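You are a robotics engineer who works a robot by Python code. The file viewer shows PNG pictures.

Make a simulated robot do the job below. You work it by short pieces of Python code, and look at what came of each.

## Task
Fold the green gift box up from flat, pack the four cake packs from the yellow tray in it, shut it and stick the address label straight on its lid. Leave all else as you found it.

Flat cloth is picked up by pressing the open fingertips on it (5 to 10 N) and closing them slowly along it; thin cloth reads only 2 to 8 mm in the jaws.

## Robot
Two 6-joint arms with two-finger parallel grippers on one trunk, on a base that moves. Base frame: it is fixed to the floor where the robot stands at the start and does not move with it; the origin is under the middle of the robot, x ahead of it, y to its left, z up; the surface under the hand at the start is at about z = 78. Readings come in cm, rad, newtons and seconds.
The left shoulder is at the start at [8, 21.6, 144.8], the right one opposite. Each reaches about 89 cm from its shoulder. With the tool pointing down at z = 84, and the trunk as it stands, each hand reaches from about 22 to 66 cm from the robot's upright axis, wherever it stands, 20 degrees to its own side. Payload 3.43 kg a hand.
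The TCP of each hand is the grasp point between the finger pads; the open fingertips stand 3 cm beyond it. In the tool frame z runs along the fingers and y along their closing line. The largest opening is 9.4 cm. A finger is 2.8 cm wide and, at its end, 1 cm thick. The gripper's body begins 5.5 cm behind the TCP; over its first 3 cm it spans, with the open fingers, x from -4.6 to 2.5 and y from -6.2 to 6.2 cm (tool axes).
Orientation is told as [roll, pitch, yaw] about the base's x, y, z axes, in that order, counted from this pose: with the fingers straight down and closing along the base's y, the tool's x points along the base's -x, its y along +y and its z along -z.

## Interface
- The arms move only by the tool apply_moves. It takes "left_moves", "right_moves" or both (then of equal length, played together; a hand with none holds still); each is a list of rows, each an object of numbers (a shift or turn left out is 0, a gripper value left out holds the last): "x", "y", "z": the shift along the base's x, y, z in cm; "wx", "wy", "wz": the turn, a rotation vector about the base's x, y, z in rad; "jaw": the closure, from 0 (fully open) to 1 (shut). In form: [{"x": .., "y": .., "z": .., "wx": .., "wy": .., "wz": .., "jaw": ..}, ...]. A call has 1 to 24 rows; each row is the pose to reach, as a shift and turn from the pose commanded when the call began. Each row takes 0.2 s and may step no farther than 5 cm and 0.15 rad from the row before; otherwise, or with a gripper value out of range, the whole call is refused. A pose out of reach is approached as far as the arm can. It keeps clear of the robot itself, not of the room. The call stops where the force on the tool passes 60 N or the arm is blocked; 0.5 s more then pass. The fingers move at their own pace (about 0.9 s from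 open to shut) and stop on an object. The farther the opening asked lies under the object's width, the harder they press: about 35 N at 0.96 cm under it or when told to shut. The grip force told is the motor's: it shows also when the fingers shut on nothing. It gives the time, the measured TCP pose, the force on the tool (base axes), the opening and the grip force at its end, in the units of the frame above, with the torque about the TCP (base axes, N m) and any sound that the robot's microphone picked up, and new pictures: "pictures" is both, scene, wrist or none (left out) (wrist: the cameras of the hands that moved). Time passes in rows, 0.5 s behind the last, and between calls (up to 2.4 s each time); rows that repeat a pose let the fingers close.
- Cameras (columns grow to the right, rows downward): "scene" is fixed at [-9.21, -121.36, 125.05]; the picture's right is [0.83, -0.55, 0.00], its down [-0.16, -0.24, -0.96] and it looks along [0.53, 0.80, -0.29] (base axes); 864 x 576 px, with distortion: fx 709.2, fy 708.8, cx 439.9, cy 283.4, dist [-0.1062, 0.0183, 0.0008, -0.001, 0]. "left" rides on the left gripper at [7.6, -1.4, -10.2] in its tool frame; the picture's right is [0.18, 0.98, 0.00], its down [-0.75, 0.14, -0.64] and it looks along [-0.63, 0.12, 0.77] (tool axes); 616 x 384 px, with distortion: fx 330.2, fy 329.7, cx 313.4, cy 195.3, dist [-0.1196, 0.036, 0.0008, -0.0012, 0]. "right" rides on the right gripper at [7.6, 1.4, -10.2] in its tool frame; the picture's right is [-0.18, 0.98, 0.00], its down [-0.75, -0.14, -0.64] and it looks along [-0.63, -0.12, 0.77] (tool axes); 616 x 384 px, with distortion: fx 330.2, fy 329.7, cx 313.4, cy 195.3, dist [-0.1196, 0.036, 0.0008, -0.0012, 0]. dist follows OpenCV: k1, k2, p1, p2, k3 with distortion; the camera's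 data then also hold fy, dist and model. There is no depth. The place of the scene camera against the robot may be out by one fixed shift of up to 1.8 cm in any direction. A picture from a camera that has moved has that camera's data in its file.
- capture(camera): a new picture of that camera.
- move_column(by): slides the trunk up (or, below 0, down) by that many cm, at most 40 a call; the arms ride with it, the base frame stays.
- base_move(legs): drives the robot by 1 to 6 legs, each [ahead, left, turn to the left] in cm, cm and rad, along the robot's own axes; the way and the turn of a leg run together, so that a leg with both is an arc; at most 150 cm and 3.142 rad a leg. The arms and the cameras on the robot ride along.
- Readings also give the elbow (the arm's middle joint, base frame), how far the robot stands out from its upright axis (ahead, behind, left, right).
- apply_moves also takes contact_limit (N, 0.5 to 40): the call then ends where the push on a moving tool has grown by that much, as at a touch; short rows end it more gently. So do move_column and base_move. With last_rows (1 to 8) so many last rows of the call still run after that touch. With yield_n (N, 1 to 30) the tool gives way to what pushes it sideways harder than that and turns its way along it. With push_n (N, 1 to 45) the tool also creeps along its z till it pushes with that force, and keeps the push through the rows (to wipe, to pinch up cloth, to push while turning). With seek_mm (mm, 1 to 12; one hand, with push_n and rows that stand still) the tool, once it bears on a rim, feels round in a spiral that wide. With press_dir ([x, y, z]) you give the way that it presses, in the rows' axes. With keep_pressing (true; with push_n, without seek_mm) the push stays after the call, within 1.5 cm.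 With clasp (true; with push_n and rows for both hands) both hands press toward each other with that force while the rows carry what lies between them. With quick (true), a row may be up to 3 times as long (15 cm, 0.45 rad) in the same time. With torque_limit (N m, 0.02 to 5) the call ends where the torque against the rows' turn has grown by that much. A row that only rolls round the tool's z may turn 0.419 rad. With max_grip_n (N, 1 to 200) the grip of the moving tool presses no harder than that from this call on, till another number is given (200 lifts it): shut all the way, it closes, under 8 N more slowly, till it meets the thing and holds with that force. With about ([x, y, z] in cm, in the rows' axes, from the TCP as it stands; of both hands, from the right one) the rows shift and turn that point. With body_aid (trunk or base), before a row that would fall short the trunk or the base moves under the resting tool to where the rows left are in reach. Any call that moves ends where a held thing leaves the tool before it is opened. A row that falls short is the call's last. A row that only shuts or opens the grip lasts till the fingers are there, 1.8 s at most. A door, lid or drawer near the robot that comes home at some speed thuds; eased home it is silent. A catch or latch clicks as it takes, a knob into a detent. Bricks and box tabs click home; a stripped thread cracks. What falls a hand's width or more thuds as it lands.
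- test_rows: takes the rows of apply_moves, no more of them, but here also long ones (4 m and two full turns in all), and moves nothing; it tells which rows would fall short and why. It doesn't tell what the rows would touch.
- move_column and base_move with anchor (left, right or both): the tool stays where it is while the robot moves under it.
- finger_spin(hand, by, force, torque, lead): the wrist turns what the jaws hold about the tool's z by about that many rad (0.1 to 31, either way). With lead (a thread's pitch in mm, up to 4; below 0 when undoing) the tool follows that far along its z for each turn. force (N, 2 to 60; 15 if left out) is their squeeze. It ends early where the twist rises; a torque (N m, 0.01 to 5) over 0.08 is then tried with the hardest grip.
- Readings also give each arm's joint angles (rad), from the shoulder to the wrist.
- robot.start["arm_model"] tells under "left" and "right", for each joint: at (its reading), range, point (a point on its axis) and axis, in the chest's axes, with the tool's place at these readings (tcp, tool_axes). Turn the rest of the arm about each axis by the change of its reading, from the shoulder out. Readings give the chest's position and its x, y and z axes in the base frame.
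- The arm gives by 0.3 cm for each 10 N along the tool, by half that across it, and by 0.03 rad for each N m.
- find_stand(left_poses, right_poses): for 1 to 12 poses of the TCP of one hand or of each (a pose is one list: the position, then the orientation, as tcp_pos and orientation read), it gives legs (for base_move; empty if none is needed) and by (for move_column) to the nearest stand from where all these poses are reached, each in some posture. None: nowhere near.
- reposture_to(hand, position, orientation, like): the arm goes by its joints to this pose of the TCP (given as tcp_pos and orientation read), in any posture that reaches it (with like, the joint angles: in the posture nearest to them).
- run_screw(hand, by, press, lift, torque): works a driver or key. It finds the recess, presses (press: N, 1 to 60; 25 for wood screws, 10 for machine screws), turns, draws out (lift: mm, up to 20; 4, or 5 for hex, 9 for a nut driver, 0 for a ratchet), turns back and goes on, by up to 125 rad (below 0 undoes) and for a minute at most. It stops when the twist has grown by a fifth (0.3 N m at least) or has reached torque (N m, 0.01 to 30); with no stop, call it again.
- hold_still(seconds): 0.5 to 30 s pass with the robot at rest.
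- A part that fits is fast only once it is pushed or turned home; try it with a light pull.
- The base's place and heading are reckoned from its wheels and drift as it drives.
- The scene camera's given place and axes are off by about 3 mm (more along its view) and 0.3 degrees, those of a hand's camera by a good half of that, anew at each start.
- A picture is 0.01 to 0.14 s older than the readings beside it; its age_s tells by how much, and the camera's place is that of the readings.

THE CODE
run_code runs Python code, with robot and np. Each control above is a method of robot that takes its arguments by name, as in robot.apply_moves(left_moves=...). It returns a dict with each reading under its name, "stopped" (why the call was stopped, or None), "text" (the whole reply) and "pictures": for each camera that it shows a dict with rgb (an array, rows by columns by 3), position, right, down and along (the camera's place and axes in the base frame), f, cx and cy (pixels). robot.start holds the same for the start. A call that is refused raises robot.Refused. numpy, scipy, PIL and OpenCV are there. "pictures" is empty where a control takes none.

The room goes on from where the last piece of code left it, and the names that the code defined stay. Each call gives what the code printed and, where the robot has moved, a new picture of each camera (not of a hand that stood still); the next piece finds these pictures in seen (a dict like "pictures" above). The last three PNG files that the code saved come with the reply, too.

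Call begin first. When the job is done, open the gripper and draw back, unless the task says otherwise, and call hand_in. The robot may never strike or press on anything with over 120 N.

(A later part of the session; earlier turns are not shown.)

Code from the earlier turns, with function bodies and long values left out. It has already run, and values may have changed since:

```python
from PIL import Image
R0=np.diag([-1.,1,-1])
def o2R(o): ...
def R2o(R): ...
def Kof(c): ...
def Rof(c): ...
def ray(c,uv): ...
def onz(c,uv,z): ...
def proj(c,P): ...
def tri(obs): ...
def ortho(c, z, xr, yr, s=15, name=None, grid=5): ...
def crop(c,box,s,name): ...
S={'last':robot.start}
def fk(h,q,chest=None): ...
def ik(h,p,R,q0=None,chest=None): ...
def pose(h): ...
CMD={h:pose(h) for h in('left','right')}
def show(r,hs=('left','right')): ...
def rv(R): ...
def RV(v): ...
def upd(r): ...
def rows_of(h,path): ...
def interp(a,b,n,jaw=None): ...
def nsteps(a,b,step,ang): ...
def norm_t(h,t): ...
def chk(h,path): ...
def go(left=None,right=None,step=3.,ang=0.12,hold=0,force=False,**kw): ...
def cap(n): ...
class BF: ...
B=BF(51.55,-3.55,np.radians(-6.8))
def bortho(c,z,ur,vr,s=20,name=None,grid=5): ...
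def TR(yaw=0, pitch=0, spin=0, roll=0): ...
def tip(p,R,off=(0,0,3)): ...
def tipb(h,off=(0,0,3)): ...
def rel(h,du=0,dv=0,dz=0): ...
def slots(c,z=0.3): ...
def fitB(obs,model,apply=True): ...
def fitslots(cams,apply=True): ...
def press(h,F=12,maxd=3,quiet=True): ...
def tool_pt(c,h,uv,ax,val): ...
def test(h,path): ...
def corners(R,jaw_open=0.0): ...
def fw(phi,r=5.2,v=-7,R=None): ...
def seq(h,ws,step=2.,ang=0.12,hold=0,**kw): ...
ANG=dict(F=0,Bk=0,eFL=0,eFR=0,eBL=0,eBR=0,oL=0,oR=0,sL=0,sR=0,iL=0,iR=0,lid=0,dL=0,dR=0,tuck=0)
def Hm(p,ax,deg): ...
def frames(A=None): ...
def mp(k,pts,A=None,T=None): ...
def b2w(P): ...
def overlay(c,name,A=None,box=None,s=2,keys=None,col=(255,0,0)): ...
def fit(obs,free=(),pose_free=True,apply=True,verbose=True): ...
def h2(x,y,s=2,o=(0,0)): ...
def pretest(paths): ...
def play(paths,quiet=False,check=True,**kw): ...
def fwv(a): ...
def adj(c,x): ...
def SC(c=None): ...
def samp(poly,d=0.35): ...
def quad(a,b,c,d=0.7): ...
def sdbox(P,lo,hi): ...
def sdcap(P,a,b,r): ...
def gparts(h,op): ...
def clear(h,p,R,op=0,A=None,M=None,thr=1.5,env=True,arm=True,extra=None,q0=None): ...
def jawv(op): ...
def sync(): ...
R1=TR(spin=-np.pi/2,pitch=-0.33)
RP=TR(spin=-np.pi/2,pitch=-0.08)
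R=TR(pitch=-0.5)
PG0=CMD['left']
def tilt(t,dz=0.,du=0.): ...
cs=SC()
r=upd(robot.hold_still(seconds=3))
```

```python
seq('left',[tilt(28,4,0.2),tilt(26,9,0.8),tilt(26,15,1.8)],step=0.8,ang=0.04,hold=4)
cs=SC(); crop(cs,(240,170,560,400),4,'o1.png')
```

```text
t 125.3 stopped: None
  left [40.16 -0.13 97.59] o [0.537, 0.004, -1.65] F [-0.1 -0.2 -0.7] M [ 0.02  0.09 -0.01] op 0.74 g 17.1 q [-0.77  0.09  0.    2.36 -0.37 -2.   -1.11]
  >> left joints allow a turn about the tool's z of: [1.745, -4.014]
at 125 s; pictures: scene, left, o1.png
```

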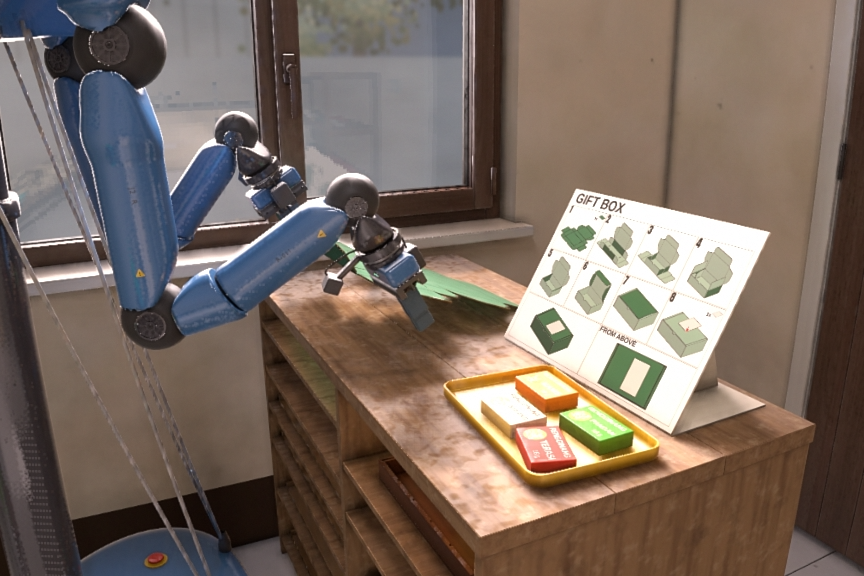

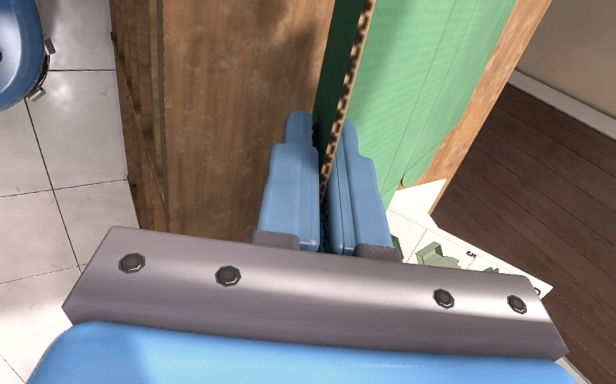

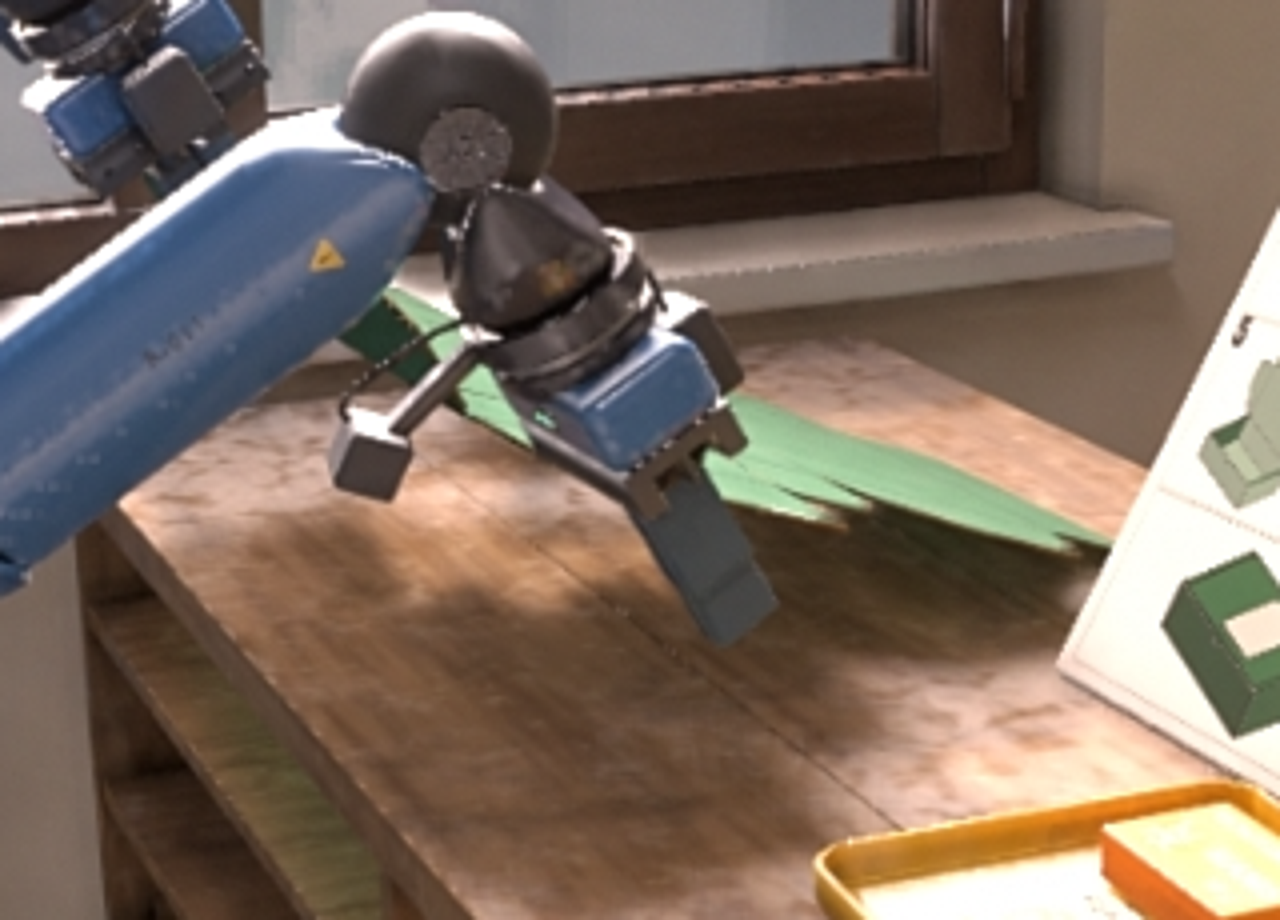

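```python
seq('left',[tilt(35,15,-0.9)],step=0.5,ang=0.03,hold=3,quiet=True)
r=upd(robot.move_column(by=-4,anchor='both')); show(r); print(r['chest position']); sync()
def Mslope(uf,zf):
    sg=np.degrees(np.arcsin(zf/42.75)); M=Hm((-7.65,0,0),(0,1,0),sg); M[:3,3]+=[uf+7.65,0,zf]; return M,sg
M,sg=Mslope(-8.55,15.1)
RU=TR(yaw=np.pi/2,pitch=-np.radians(60),spin=-np.pi/2)
A=dict(F=51-sg)
ws=[(tip(B.w(8,-27,9),TR(roll=0.5)),TR(roll=0.5)),(tip(B.w(16.8,-18,7),RU),RU),(tip(B.w(16.8,-18,2.1),RU),RU),(tip(B.w(16.8,-14,2.1),RU),RU),(tip(B.w(16.8,-11,2.1),RU),RU)]
cur=CMD['right']
for w in ws:
    for x in interp(cur,w,3): print(B.b(x[0]+x[1]@[0,0,3]),clear('right',x[0],x[1],0,A,M))
    cur=w
cs=SC()
def overlayM(c,name,M,A=None,**kw):
    global frames
    f0=frames
    def fr(A_=None): return {k:M@v for k,v in f0(A_).items()}
    frames=fr
    try: overlay(c,name,A,**kw)
    finally: frames=f0
overlayM(cs,'o1.png',M,A,box=(240,170,560,400),s=4)
```

```text
t 128.7 stopped: None
  left [36.8   0.2  97.24] o [0.689, -0.002, -1.647] F [-0.3  0.4  0. ] M [0.03 0.07 0.01] op 0.74 g 17.6 q [-0.91  0.04  0.    2.52 -0.55 -1.98 -1.1 ]
  right [ 44.69 -33.9   89.64] o [0.0, -0.504, -0.081] F [0.1 0.8 0.9] M [-0.02  0.02  0.  ] op 0.0 g 27.5 q [ 0.41 -0.01  0.    2.33  0.16 -1.84 -0.24]
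[0.06, -0.01, 124.86]
[  2.75 -29.65   8.78] {'IK': 0.4}
[  5.38 -28.31   8.81] {'IK': 2.6}
[  8. -27.   9.] {'IK': 4.2}
[ 10.93 -23.93   8.26] {'IK': 1.7}
[ 13.87 -20.93   7.6 ] {}
[ 16.8 -18.    7. ] {}
[ 16.8  -18.     5.37] {}
[ 16.8  -18.     3.73] {'dR': (1.24, 'tip+')}
[ 16.8 -18.    2.1] {'card': (1.33, 'bump'), 'table': (1.0, 'body')}
[ 16.8  -16.67   2.1 ] {'iR': (1.23, 'cam'), 'card': (1.36, 'bump'), 'table': (1.0, 'body')}
[ 16.8  -15.33   2.1 ] {'iR': (1.1, 'cam'), 'dR': (0.55, 'fin+'), 'card': (1.39, 'bump'), 'table': (0.98, 'body')}
[ 16.8 -14.    2.1] {'iR': (1.05, 'cam'), 'dR': (-0.11, 'fin+'), 'card': (1.42, 'bump'), 'table': (1.01, 'body')}
[ 16.8 -13.    2.1] {'iR': (0.58, 'fore'), 'dR': (-0.38, 'fin+'), 'card': (1.46, 'bump'), 'table': (1.01, 'body')}
[ 16.8 -12.    2.1] {'iR': (0.1, 'fore'), 'dR': (-0.72, 'fin+'), 'table': (1.01, 'body')}
[ 16.8 -11.    2.1] {'eFR': (1.15, 'upper'), 'eBR': (1.48, 'cam'), 'sR': (1.45, 'cam'), 'iR': (-0.31, 'fore'), 'dR': (-0.73, 'fin+'), 'table': (1.01, 'body')}
at 129 s; pictures: scene, left, o1.png
```

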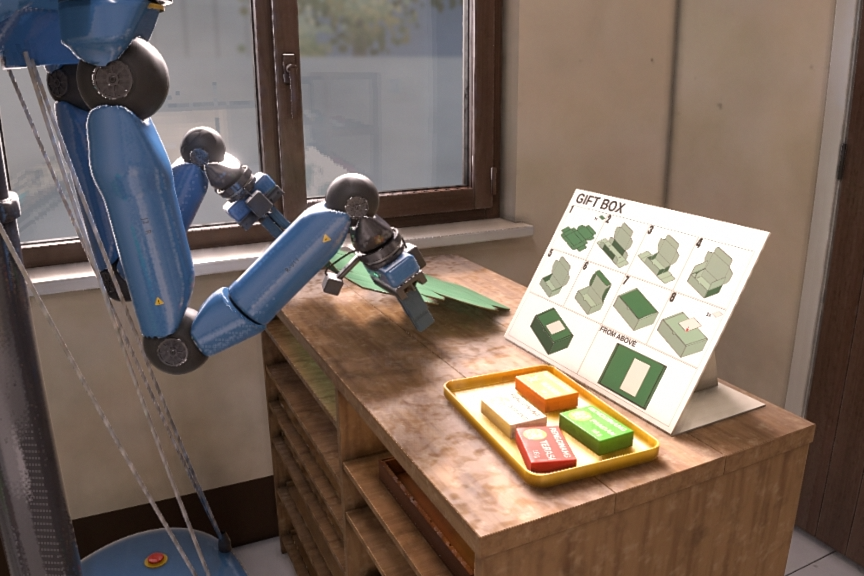

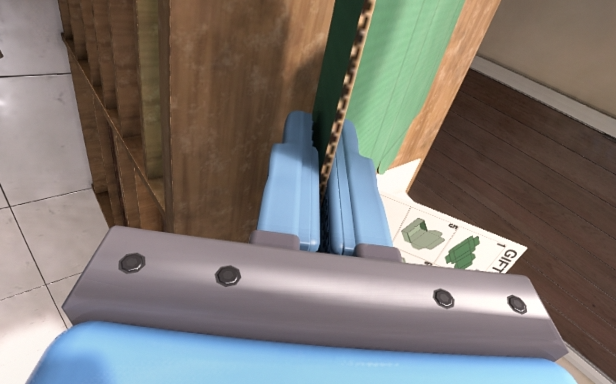

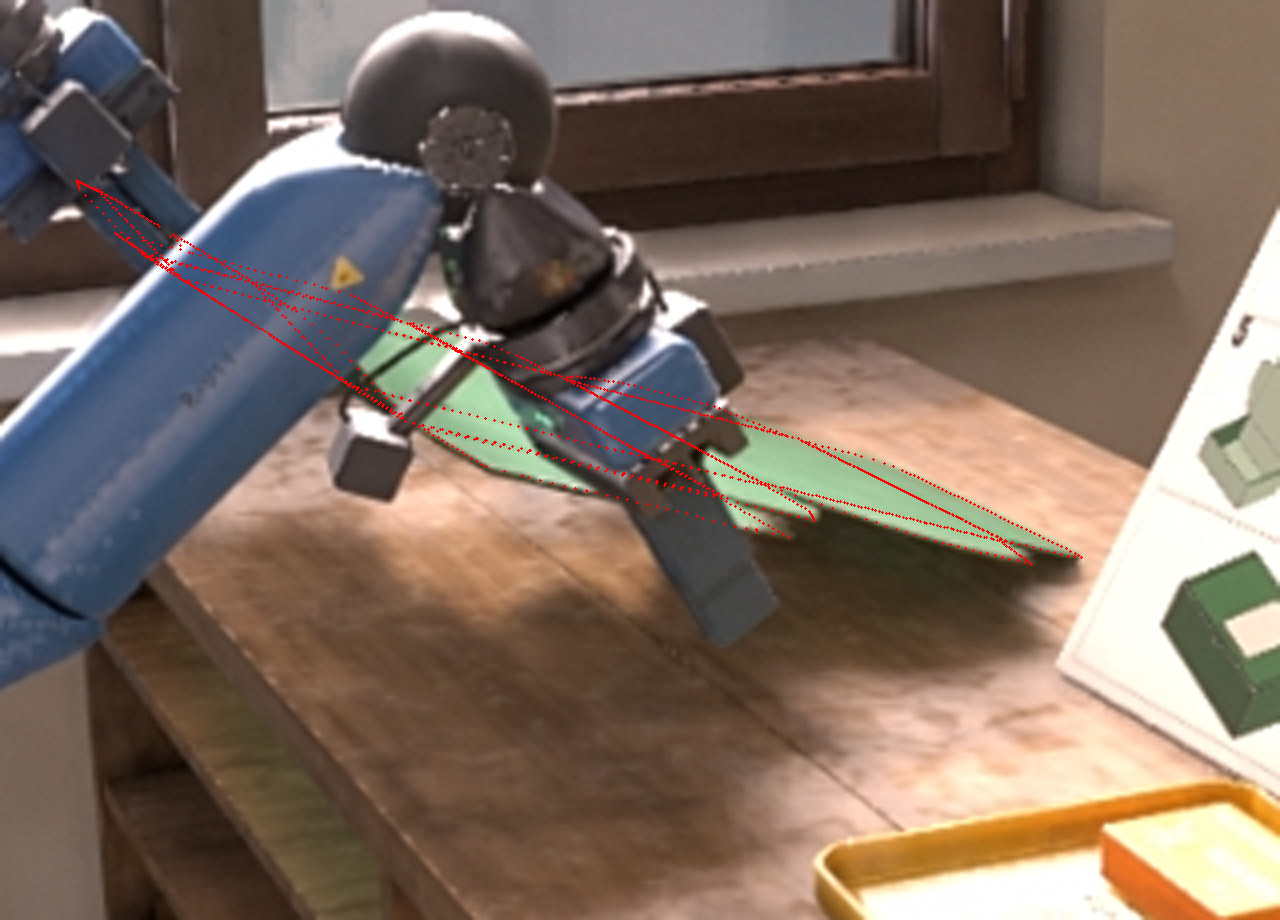

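```python
def dry(h,ws,n=3,op=0,A=None,M=None,thr=1.5,**kw):
    cur=CMD[h]; q=None
    for w in ws:
        w=norm_t(h,w)
        for x in interp(cur,w,n):
            c=clear(h,x[0],x[1],op,A,M,thr=thr,q0=q,**kw); q=ik(h,x[0],x[1],q)[0]
            if c: print('   ',B.b(x[0]+x[1]@[0,0,3]),c)
        cur=w
    print('q end',q)
Rm=TR(roll=0.85,pitch=-0.45)
ws=[(tip(B.w(11,-24,7.5),Rm),Rm),(tip(B.w(16.8,-18.5,6.5),RU),RU),(tip(B.w(16.8,-18,2.2),RU),RU)]
dry('right',ws,4,0,A,M)
seq('right',ws,step=1.5,ang=0.08,hold=2)
overlayM(cap('right'),'o1.png',M,A)
```

```text
[  5.65 -27.39   7.99] {'iR': (1.36, 'fin+')}
    [  8.35 -25.66   7.69] {'iR': (0.73, 'fin+')}
    [ 16.8  -18.25   4.35] {'dR': (1.4, 'tip+')}
    [ 16.8 -18.    2.2] {'card': (1.36, 'bump'), 'table': (1.1, 'body')}
q end [ 0.37  0.75  0.    0.65  1.   -1.74 -0.29]
t 134.0 stopped: None
  right [ 63.54 -25.04  81.76] o [1.047, -0.002, -0.074] F [ 0.3 -0.2  0.4] M [0.   0.02 0.  ] op 0.0 g 27.3 q [ 0.37  0.76  0.    0.65  1.   -1.74 -0.3 ]
  >> right joints allow a turn about the tool's z of: [3.316, -2.618]
at 134 s; pictures: scene, right, o1.png
```

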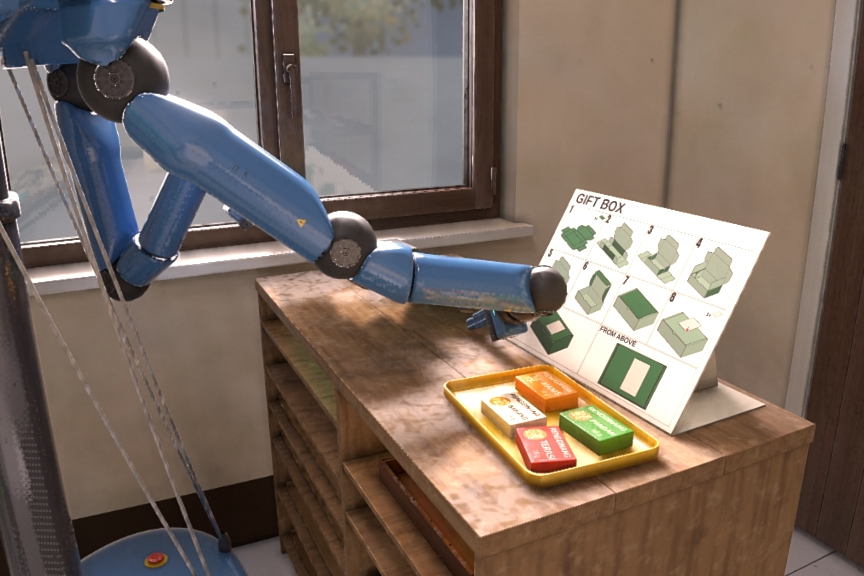

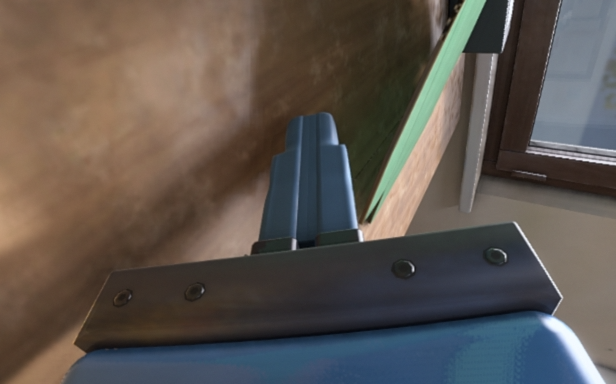

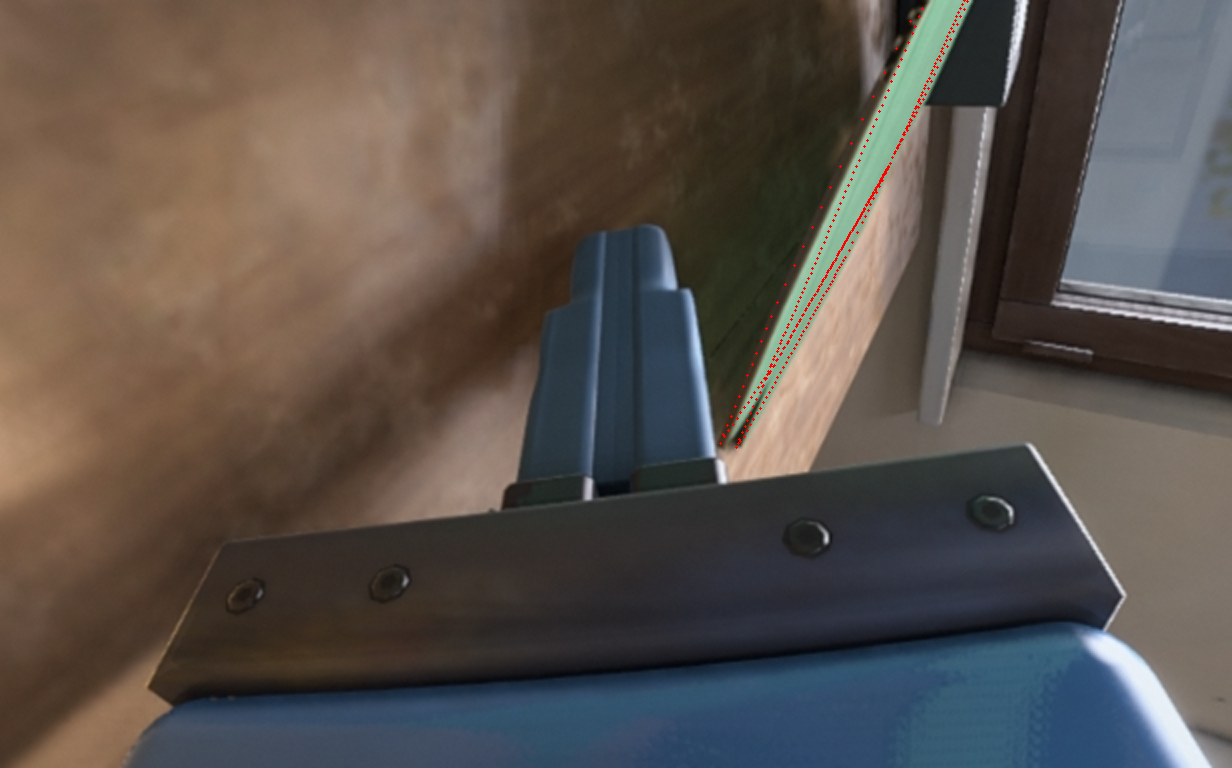

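```python
seq('right',[(tip(B.w(16.8,-14.5,2.2),RU),RU),(tip(B.w(16.8,-13,2.3),RU),RU)],step=0.5,hold=2)
seq('left',[tilt(33,11.5,-2.0),tilt(30,8,-2.6)],step=0.7,ang=0.03,hold=2,quiet=True)
c1=cap('right'); Image.fromarray(c1['rgb']).save('o1.png')
seq('right',[(tip(B.w(16.8,-11,2.3),RU),RU)],step=0.5,hold=2)
seq('left',[tilt(27,4,-2.7)],step=0.7,ang=0.03,hold=2)
```

```text
t 136.7 stopped: None
  right [ 64.03 -20.15  81.78] o [1.047, -0.002, -0.074] F [ 0.1 -0.3 -0.3] M [ 0.03 -0.01 -0.02] op 0.0 g 27.2 q [ 0.29  0.68  0.    0.78  1.02 -1.7  -0.2 ]
  >> right joints allow a turn about the tool's z of: [3.142, -2.793]
t 141.0 stopped: None
  right [ 64.14 -18.08  81.89] o [1.047, -0.002, -0.074] F [-0.9 -0.6 -0.8] M [ 0.05 -0.01  0.01] op 0.0 g 26.9 q [ 0.25  0.66  0.    0.82  1.03 -1.68 -0.16]
  >> right joints allow a turn about the tool's z of: [3.142, -2.793]
t 142.7 stopped: None
  left [35.7   0.39 86.59] o [0.552, 0.003, -1.648] F [0.  0.2 0.4] M [-0.14 -0.08  0.28] op 0.76 g 17.4 q [-0.88 -0.14  0.    2.33 -0.4  -1.77 -0.94]
  >> left joints allow a turn about the tool's z of: [1.92, -3.84]
at 143 s; pictures: scene, right, left, o1.png
```

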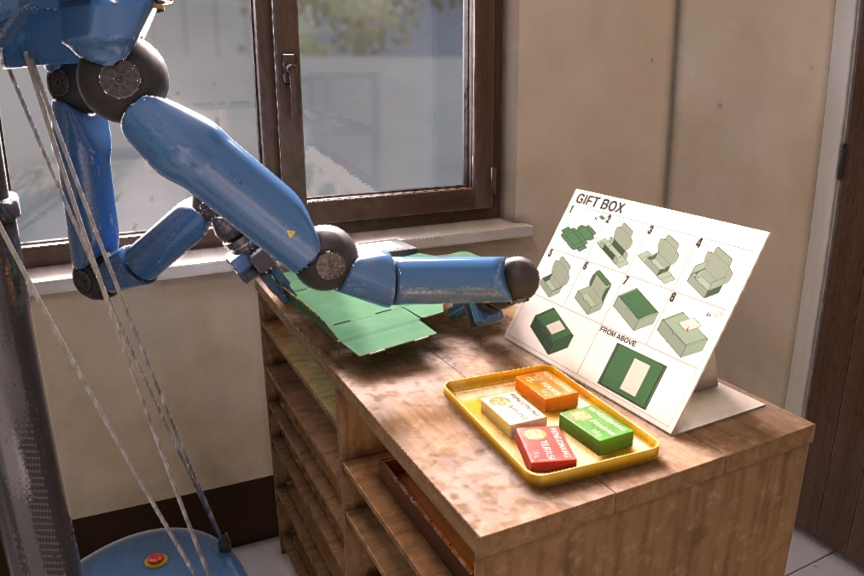

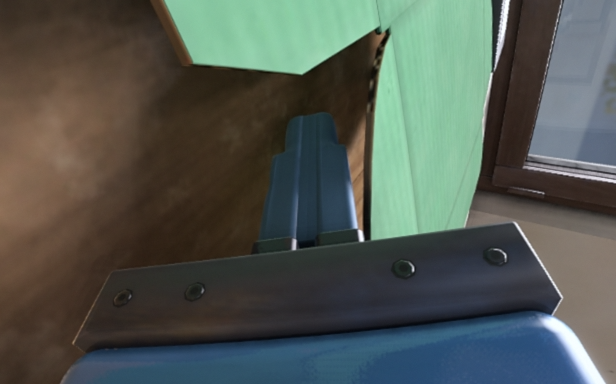

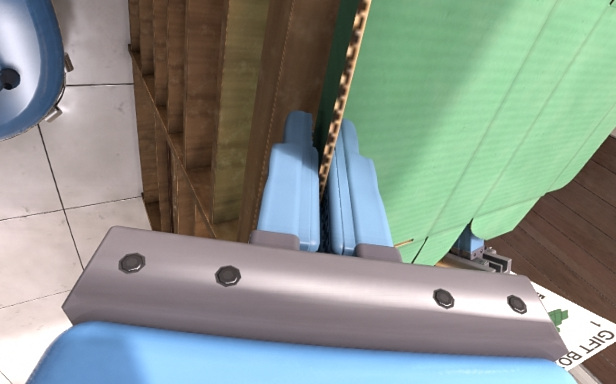

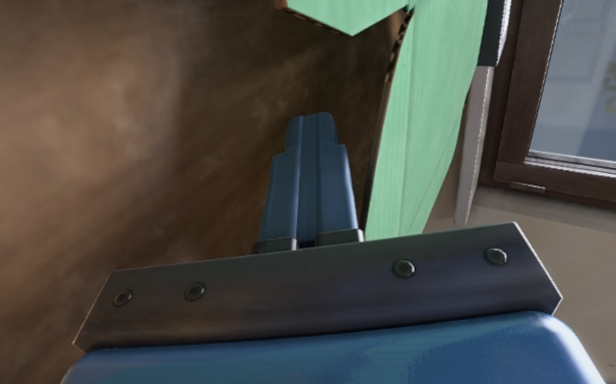

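```python
RU2=TR(yaw=np.pi/2,pitch=-np.radians(75),spin=-np.pi/2)
seq('right',[(tip(B.w(16.8,-11.8,3.2),RU),RU),(tip(B.w(16.8,-11,4.8),RU2),RU2)],step=0.5,ang=0.04,hold=2)
print(S['last']['left_moment'])
seq('left',[tilt(22,2,-2.6),tilt(20,0.4,-2.5)],step=0.5,ang=0.03,hold=3)
```

```text
t 145.6 stopped: None
  right [ 64.08 -18.45  83.67] o [1.307, -0.006, -0.074] F [ 0.6 -0.1 -0.4] M [ 0.03  0.   -0.02] op 0.0 g 27.3 q [ 0.29  0.73  0.    0.6   1.26 -1.71 -0.3 ]
  >> right joints allow a turn about the tool's z of: [3.316, -2.618]
[-0.1, -0.08, 0.0]
t 147.8 stopped: None
  left [36.34  0.21 83.29] o [0.437, 0.0, -1.642] F [ 0.9 -0.8 -0.2] M [-0.23 -0.13  0.09] op 0.73 g 17.7 q [-0.81 -0.11  0.    2.24 -0.3  -1.78 -0.94]
  >> left joints allow a turn about the tool's z of: [1.92, -3.84]
at 148 s; pictures: scene, right, left
```

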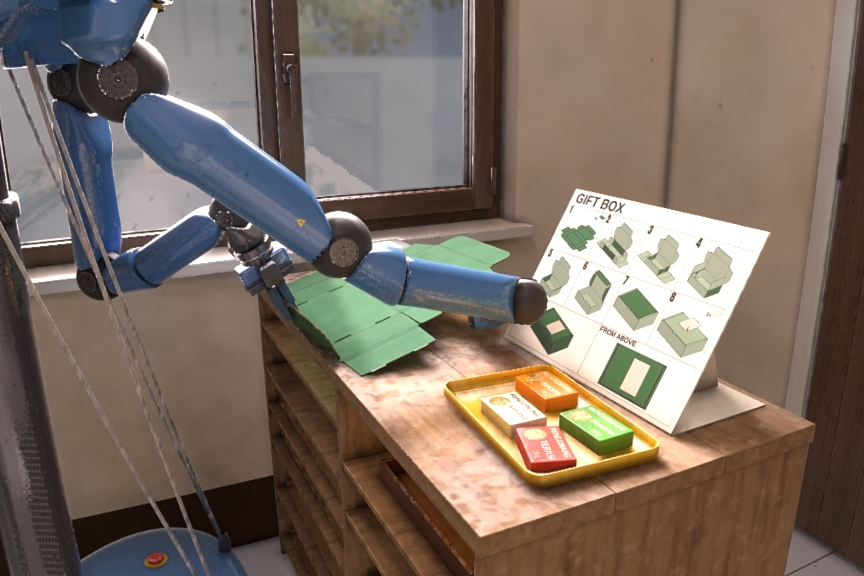

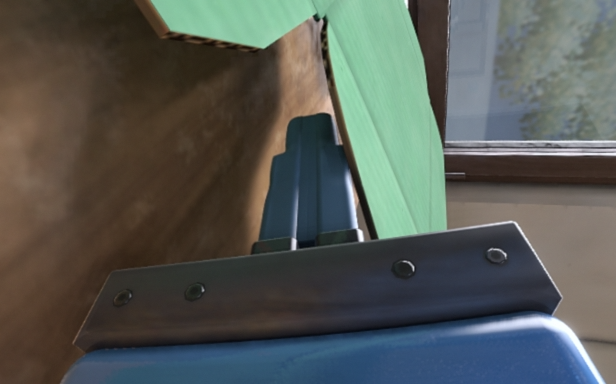

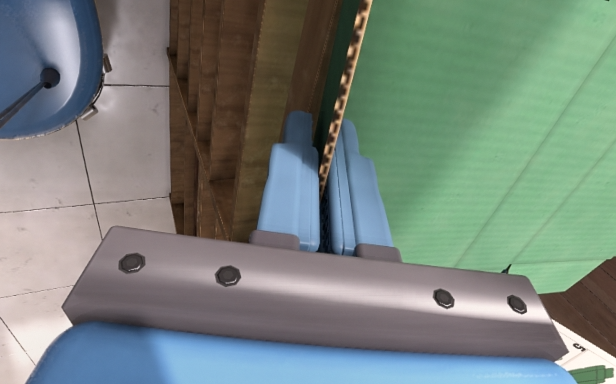

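```python
seq('left',[tilt(20,0.15,-2.3)],step=0.5,ang=0.03,hold=1,quiet=True)
go(left=(None,None,jawv(1.6)),hold=4,quiet=True)
go(left=(None,None,jawv(3.0)),hold=4)
```

```text
t 152.5 stopped: None
  left [36.58  0.16 82.94] o [0.432, 0.001, -1.642] F [-0.2 -0.1 -0.3] M [ 0.04  0.   -0.01] op 3.0 g 0.1 q [-0.81 -0.11  0.    2.22 -0.29 -1.77 -0.95]
  >> left joints allow a turn about the tool's z of: [1.92, -3.84]
at 153 s; pictures: scene, left
```

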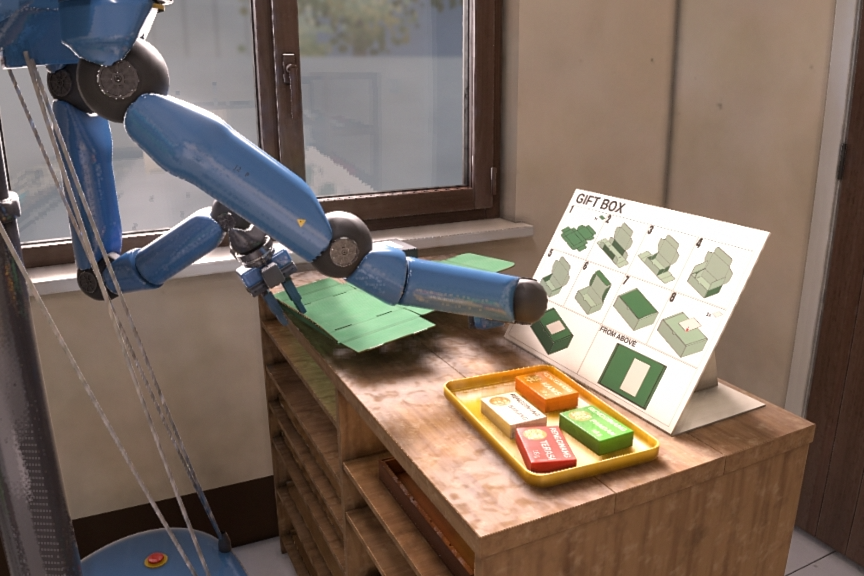

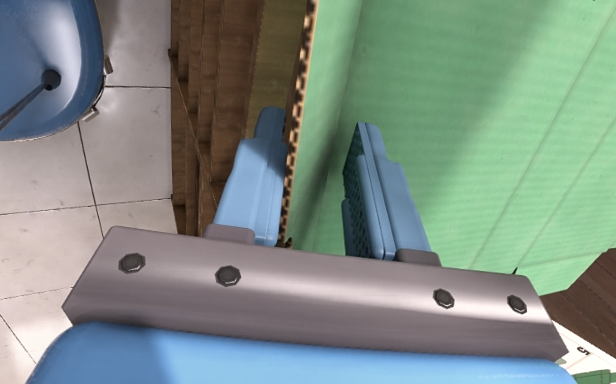

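```python
go(left=(None,None,jawv(6.5)),hold=4,quiet=True)
p,R=CMD['left']
R2=TR(spin=-np.pi/2,pitch=-0.62)
seq('left',[(p-R[:,2]*3.0,R),(p-R[:,2]*5.5+B.R@[0.5,0,1.5],R2)],step=1,hold=1,quiet=True)
R3=TR(pitch=-0.62)
seq('left',[(tip(B.w(-7,2,11),R3),R3,0.0)],hold=2)
```

```text
t 159.7 stopped: None
  left [39.86 -0.45 91.64] o [0.007, -0.619, -0.077] F [ 0.1  0.2 -0.2] M [-0.01 -0.01 -0.04] op 9.38 g 0.0 q [-0.81  0.01  0.    2.34 -0.42 -1.84  0.52]
  >> left joints allow a turn about the tool's z of: [3.491, -2.443]
at 160 s; pictures: scene, left
```

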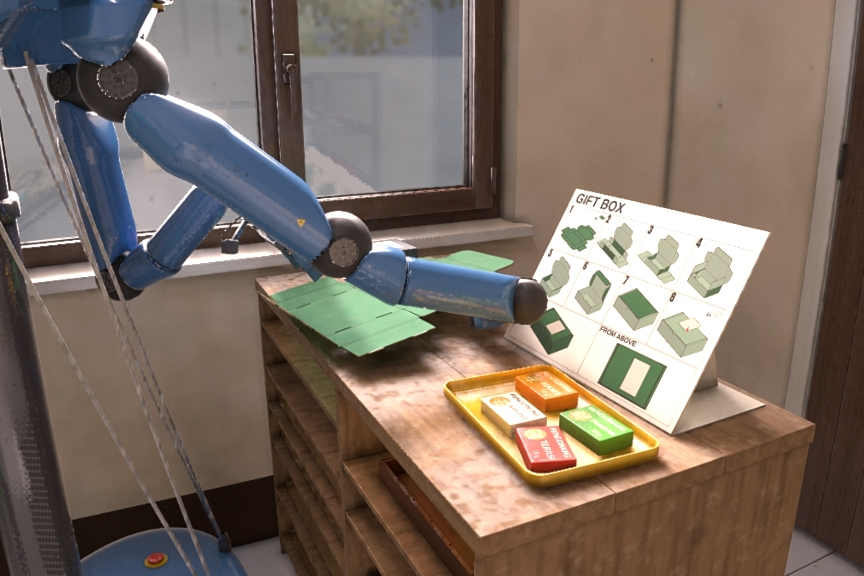

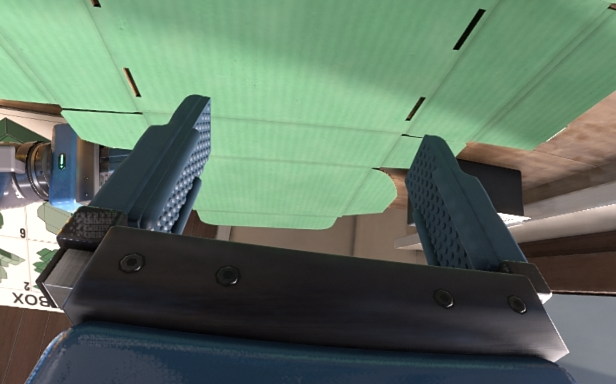

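```python
LC=(1.4,0,3)
RH=TR(pitch=-0.36)
seq('left',[(tip(B.w(-4,-0.5,5.5),TR(pitch=-0.45),LC),TR(pitch=-0.45)),(tip(B.w(-4,-0.5,3.8),RH,LC),RH)],quiet=True)
r=seq('left',[(tip(B.w(-4,-0.5,-0.4),RH,LC),RH)],step=0.2,contact_limit=9)
print(tipb('left',LC))
cl,cr=cap('left'),cap('right'); Image.fromarray(cr['rgb']).save('o1.png')
print(slots(cl,0.15))
```

```text
t 165.0 stopped: stopped in row 16 (left hand): the force on the tool changed by as much as was asked; the commanded pose now lies on the row's line, as far along as the tool got
  left [44.62 -3.29 82.74] o [0.0, -0.362, -0.073] F [-0.7  0.6  4.2] M [ 0.03  0.02 -0.03] op 9.38 g 0.0 q [-0.69  0.14  0.    1.95 -0.21 -1.79  0.54]
  >> left joints allow a turn about the tool's z of: [3.491, -2.443]
  >> stopped in row 16 (left hand): the force on the tool changed by as much as was asked; the commanded pose now lies on the row's line, as far along as the tool got
[-3.99 -0.48  1.34]
[array([  6.2, -13.9])]
at 165 s; pictures: scene, left, o1.png
```

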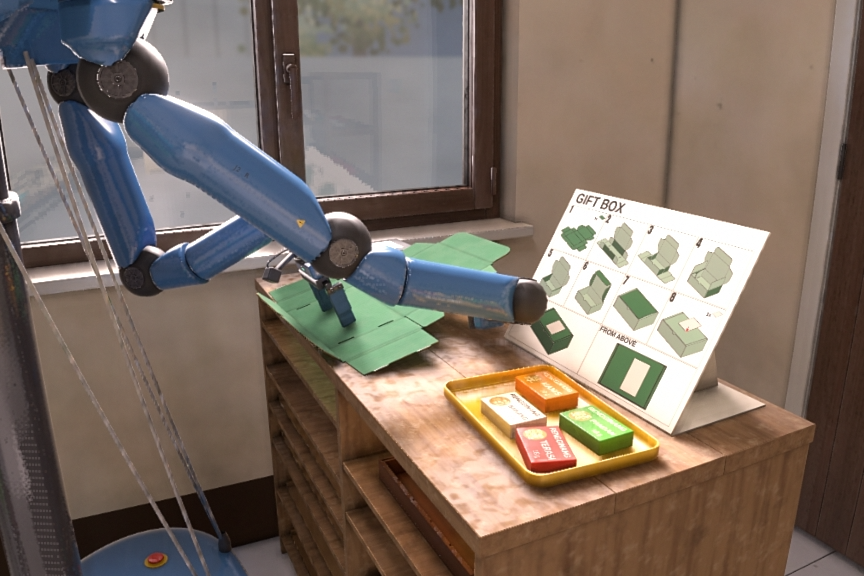

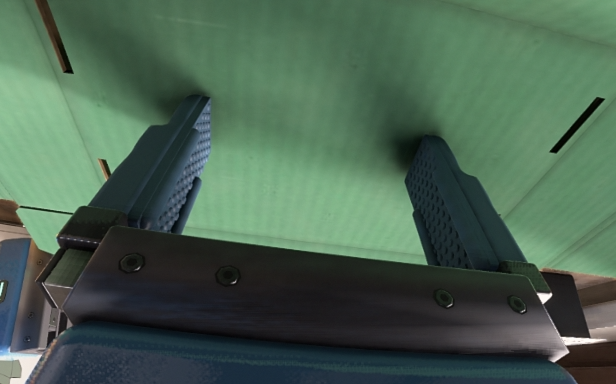

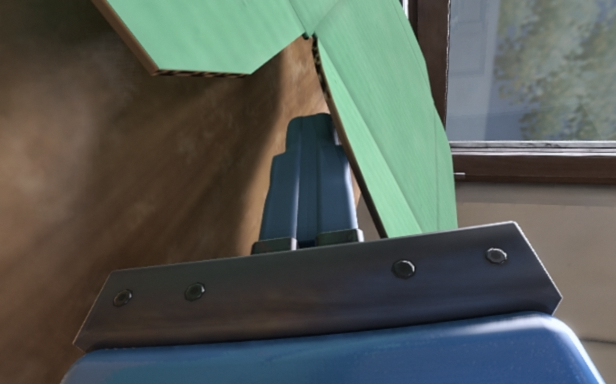

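```python
r=seq('left',[(tip(B.w(-4,-0.5,-0.3),RH,LC),RH)],step=0.12,hold=2,contact_limit=18)
print(tipb('left',LC),r['right_contact_force'])
cl,cr=cap('left'),cap('right'); Image.fromarray(cr['rgb']).save('o1.png')
print(slots(cl,0.15))
```

```text
t 168.4 stopped: None
  left [44.79 -3.29 81.7 ] o [0.0, -0.368, -0.077] F [ 3.5  2.7 15.5] M [-0.01 -0.08 -0.04] op 9.38 g 0.0 q [-0.69  0.13  0.    1.93 -0.21 -1.75  0.55]
  >> left joints allow a turn about the tool's z of: [3.491, -2.443]
[-3.8  -0.47  0.3 ] [0.1, -0.6, -3.9]
[array([ -5.63, -11.23]), array([-5.94, 11.37])]
at 168 s; pictures: scene, left, o1.png
```

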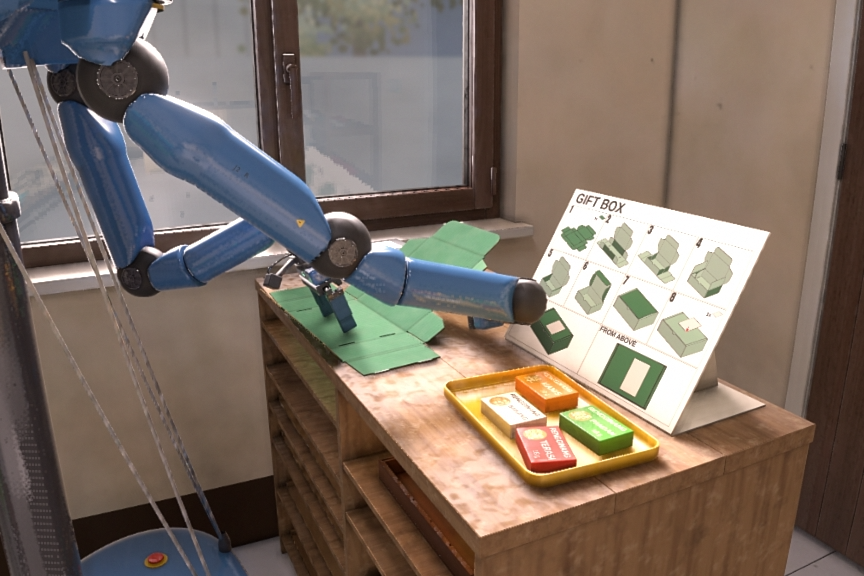

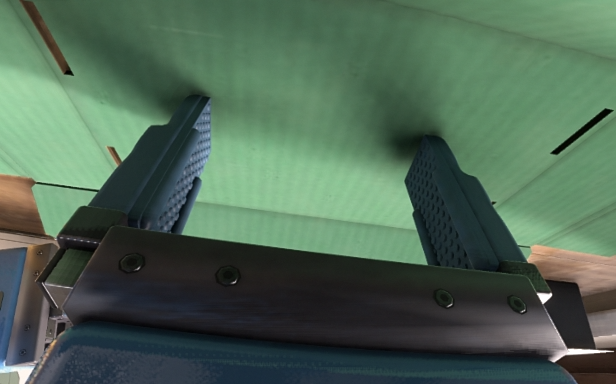

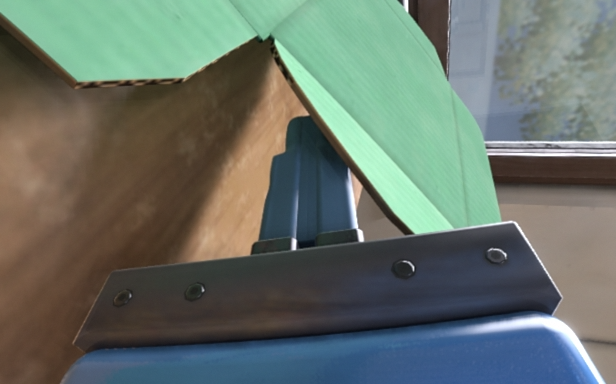

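```python
ANG.update(F=45,Bk=30,lid=3,dR=15)
B.set(*B.w(-1.75,0,0)[:2],B.yaw)
fit([(cl,'bot',(-2.5,-11.24),(68,74)),(cl,'bot',(-2.5,11.24),(554,153)),(cl,'bot',(-5.6,11.24),(610,109)),(cl,'bot',(2.5,-11.24),(110,147)),(cl,'bot',(2.5,11.24),(494,202)),
 (cr,'eBR',(12.4,-18.85),(77,86)),(cr,'eBR',(13.6,-16.4),(185,81)),(cr,'Bk',(14.0,-11.6),(259,40)),(cr,'Bk',(14.3,-10.85),(273,39))],['Bk'])
overlay(cr,'o1.png'); overlay(SC(),'o2.png',box=(240,200,540,400),s=4)
```

```text
dpose [0.25 0.06] 1.82 {'Bk': 32.3} res [7.  3.7 6.5 4.2 4.  3.1 4.7 7.1 7.4] B0 [-4.85  0.1 ] 4.3
at 168 s; pictures: o1.png, o2.png
```

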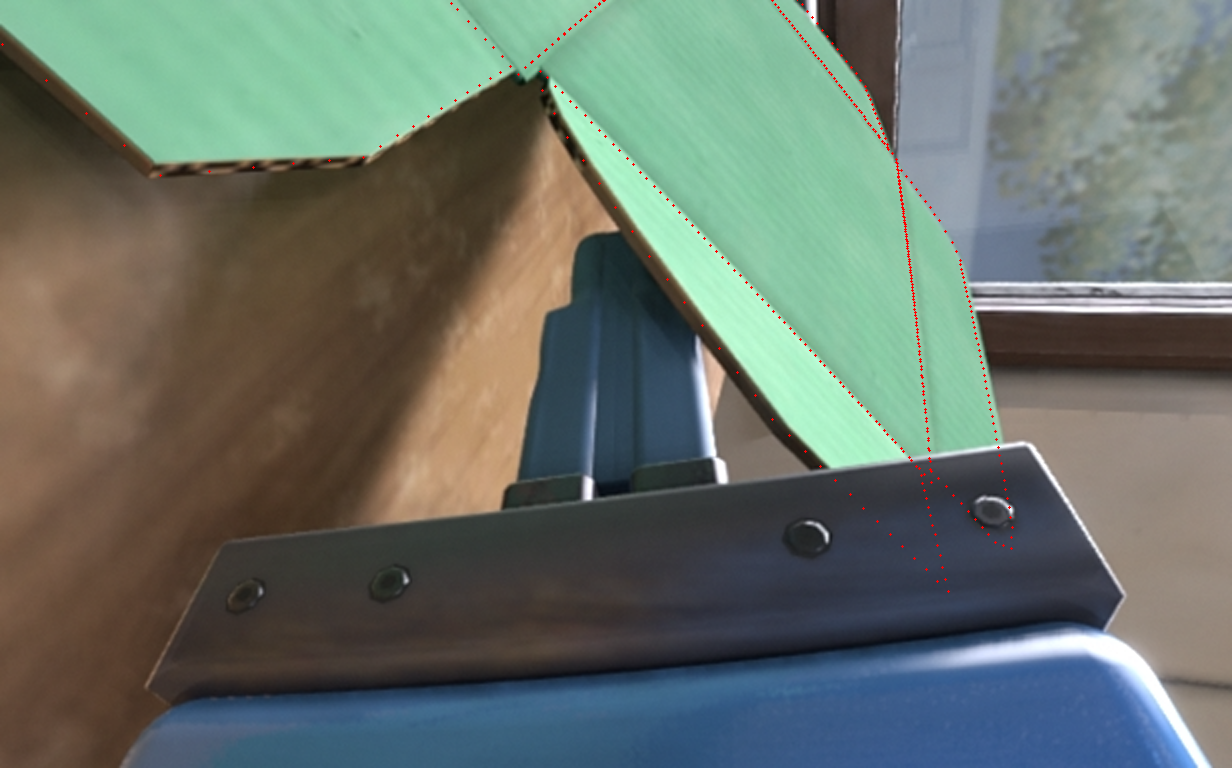

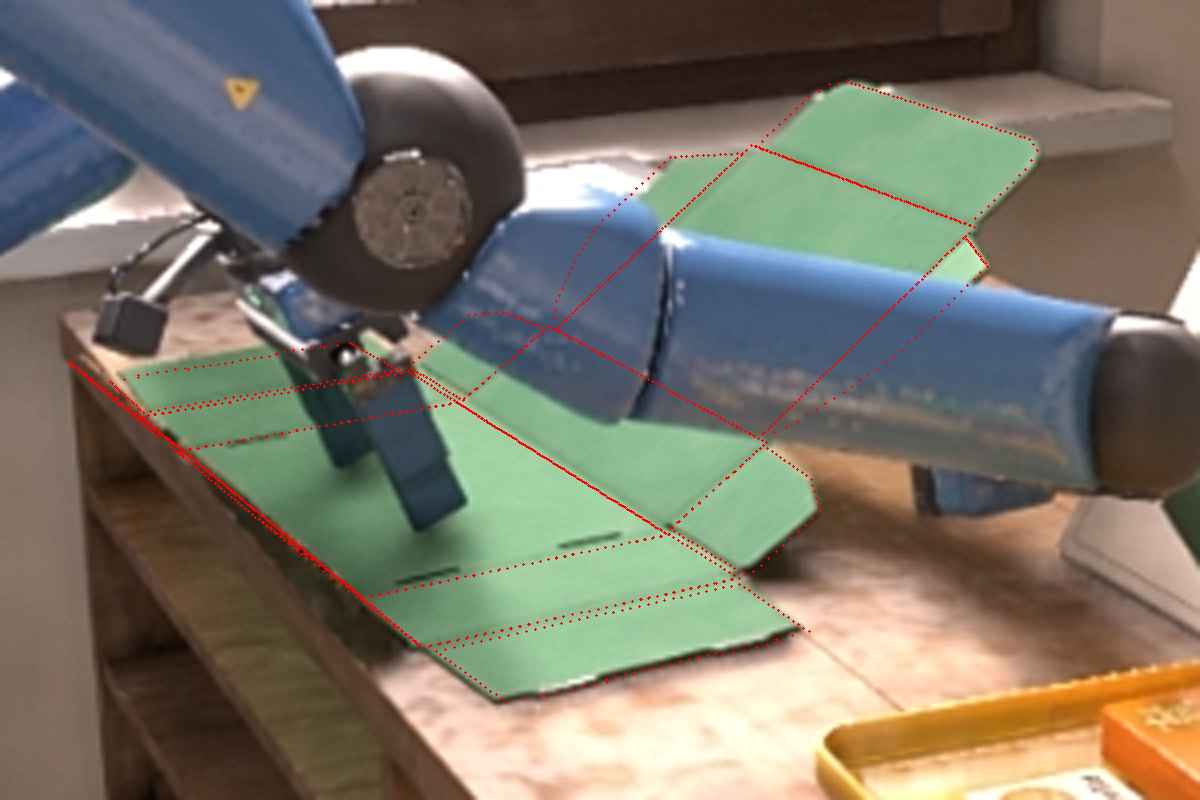

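```python
r=go(left=(rel('left',dz=-0.25),),hold=2,quiet=True); print(r['left_contact_force'],tipb('left',LC))
print('right tip now',tipb('right'))
def bw(th,r=12.5):
    a=np.radians(th); n=np.array([-np.sin(a),0,np.cos(a)]); e=np.array([np.cos(a),0,np.sin(a)])
    el=np.radians(np.interp(th,[32,50,75,140],[15,13,4,4]))
    rho=np.radians(np.interp(th,[32,90,130,140],[0,0,-32,-40]))
    R=B.R@RV([0,rho,0])@RV([np.pi/2-el,0,0])@R0
    Rb=B.R.T@R
    v=np.interp(th,[32,60],[-11.2,-9.6])
    ext=abs(n@Rb[:,0])*1.4+abs(n@Rb[:,1])*1.0+0.4
    c=np.array([7.65,v,0.1])+r*e-ext*n
    return (tip(B.w(*c),R),R)
for th in range(32,135,7):
    w=bw(th); print(th,B.b(w[0]+w[1]@[0,0,3]),clear('right',w[0],w[1],0,dict(Bk=th,lid=3,dR=0),thr=1.0))
print(tipb('left',LC))
pl=pose('left')[0]+pose('left')[1]@np.array(LC)
R7=TR(pitch=-0.7); print(clear('left',tip(pl,R7,LC),R7,9.4,dict(Bk=130,lid=5),thr=2.5))
```

```text
[2.8, 3.1, 19.3] [-2.36 -0.63  0.16]
right tip now [ 17.86 -11.76   4.77]
32 [ 19.29 -11.2    5.06] {'lid': (0.66, 'tip+'), 'dR': (-0.69, 'fin+'), 'card': (0.52, 'bump'), 'IK': 0.3}
39 [ 18.64 -10.8    6.39] {'lid': (0.61, 'tip+'), 'dR': (-0.6, 'fin+')}
46 [ 17.83 -10.4    7.64] {'lid': (0.57, 'tip+'), 'dR': (-0.42, 'fin+')}
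53 [ 16.86 -10.     8.81] {'lid': (0.57, 'tip+'), 'dR': (-0.27, 'fin+')}
60 [15.72 -9.6   9.87] {'lid': (0.6, 'tip+'), 'dR': (-0.03, 'fin+')}
67 [14.45 -9.6  10.79] {'lid': (0.67, 'tip+'), 'dR': (0.21, 'fin+')}
74 [13.04 -9.6  11.56] {'lid': (0.72, 'tip+'), 'dR': (0.45, 'fin+')}
81 [11.52 -9.6  12.14] {'lid': (0.74, 'tip+'), 'dR': (0.6, 'fin+')}
88 [ 9.92 -9.6  12.53] {'lid': (0.73, 'tip-'), 'dR': (0.68, 'fin-')}
95 [ 8.37 -9.6  12.71] {'lid': (0.67, 'tip-'), 'dR': (0.6, 'fin-')}
102 [ 6.85 -9.6  12.71] {'lid': (0.68, 'tip-'), 'dR': (0.59, 'fin-')}
109 [ 5.34 -9.6  12.53] {'lid': (0.69, 'tip-'), 'dR': (0.59, 'fin-')}
116 [ 3.86 -9.6  12.16] {'lid': (0.69, 'tip-'), 'dR': (0.58, 'fin-')}
123 [ 2.44 -9.6  11.62] {'lid': (0.69, 'tip-'), 'dR': (0.58, 'fin-')}
130 [ 1.09 -9.6  10.91] {'lid': (0.69, 'tip-'), 'dR': (0.58, 'fin-')}
[-2.36 -0.63  0.16]
{'bot': (0.09, 'tip+'), 'F': (2.18, 'cam'), 'lid': (0.33, 'bump'), 'tuck': (0.33, 'bump'), 'table': (0.19, 'tip-')}
at 169 s; pictures: scene
```

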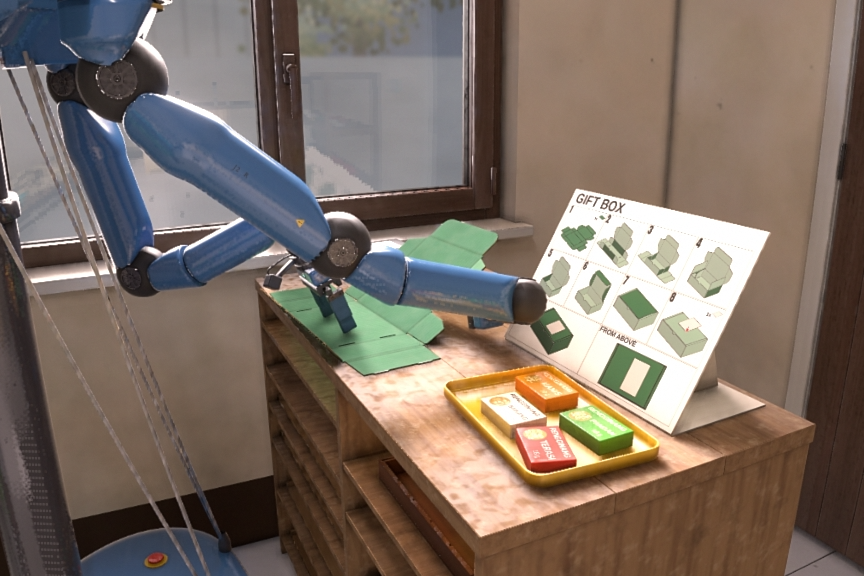

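```python
def bwr(th): return bw(th,np.interp(th,[35,80],[11.4,12.5]))
for a0,a1 in((38,50),(50,65),(65,80)):
    r=seq('right',[bwr(a) for a in np.linspace(a0,a1,4)],step=0.5,hold=3,quiet=True)
    print(a1,r['stopped'],r['right_contact_force'],r['left_contact_force'],tipb('right'),tipb('left',LC))
cl,cr=cap('left'),cap('right')
overlay(cl,'o1.png',dict(Bk=80,lid=3,dR=0)); overlay(SC(),'o2.png',dict(Bk=80,lid=3,dR=0),box=(240,150,540,400),s=4)
```

```text
50 None [2.0, -1.4, -1.2] [2.9, 3.4, 19.1] [ 16.69 -10.15   7.8 ] [-2.36 -0.64  0.16]
65 None [1.3, 0.3, -2.2] [3.5, 3.7, 18.1] [14.58 -9.69 10.23] [-2.37 -0.64  0.16]
80 None [1.6, -0.6, -0.7] [4.3, 1.1, 18.9] [11.79 -9.53 12.1 ] [-2.37 -0.64  0.16]
at 177 s; pictures: scene, right, o1.png, o2.png
```

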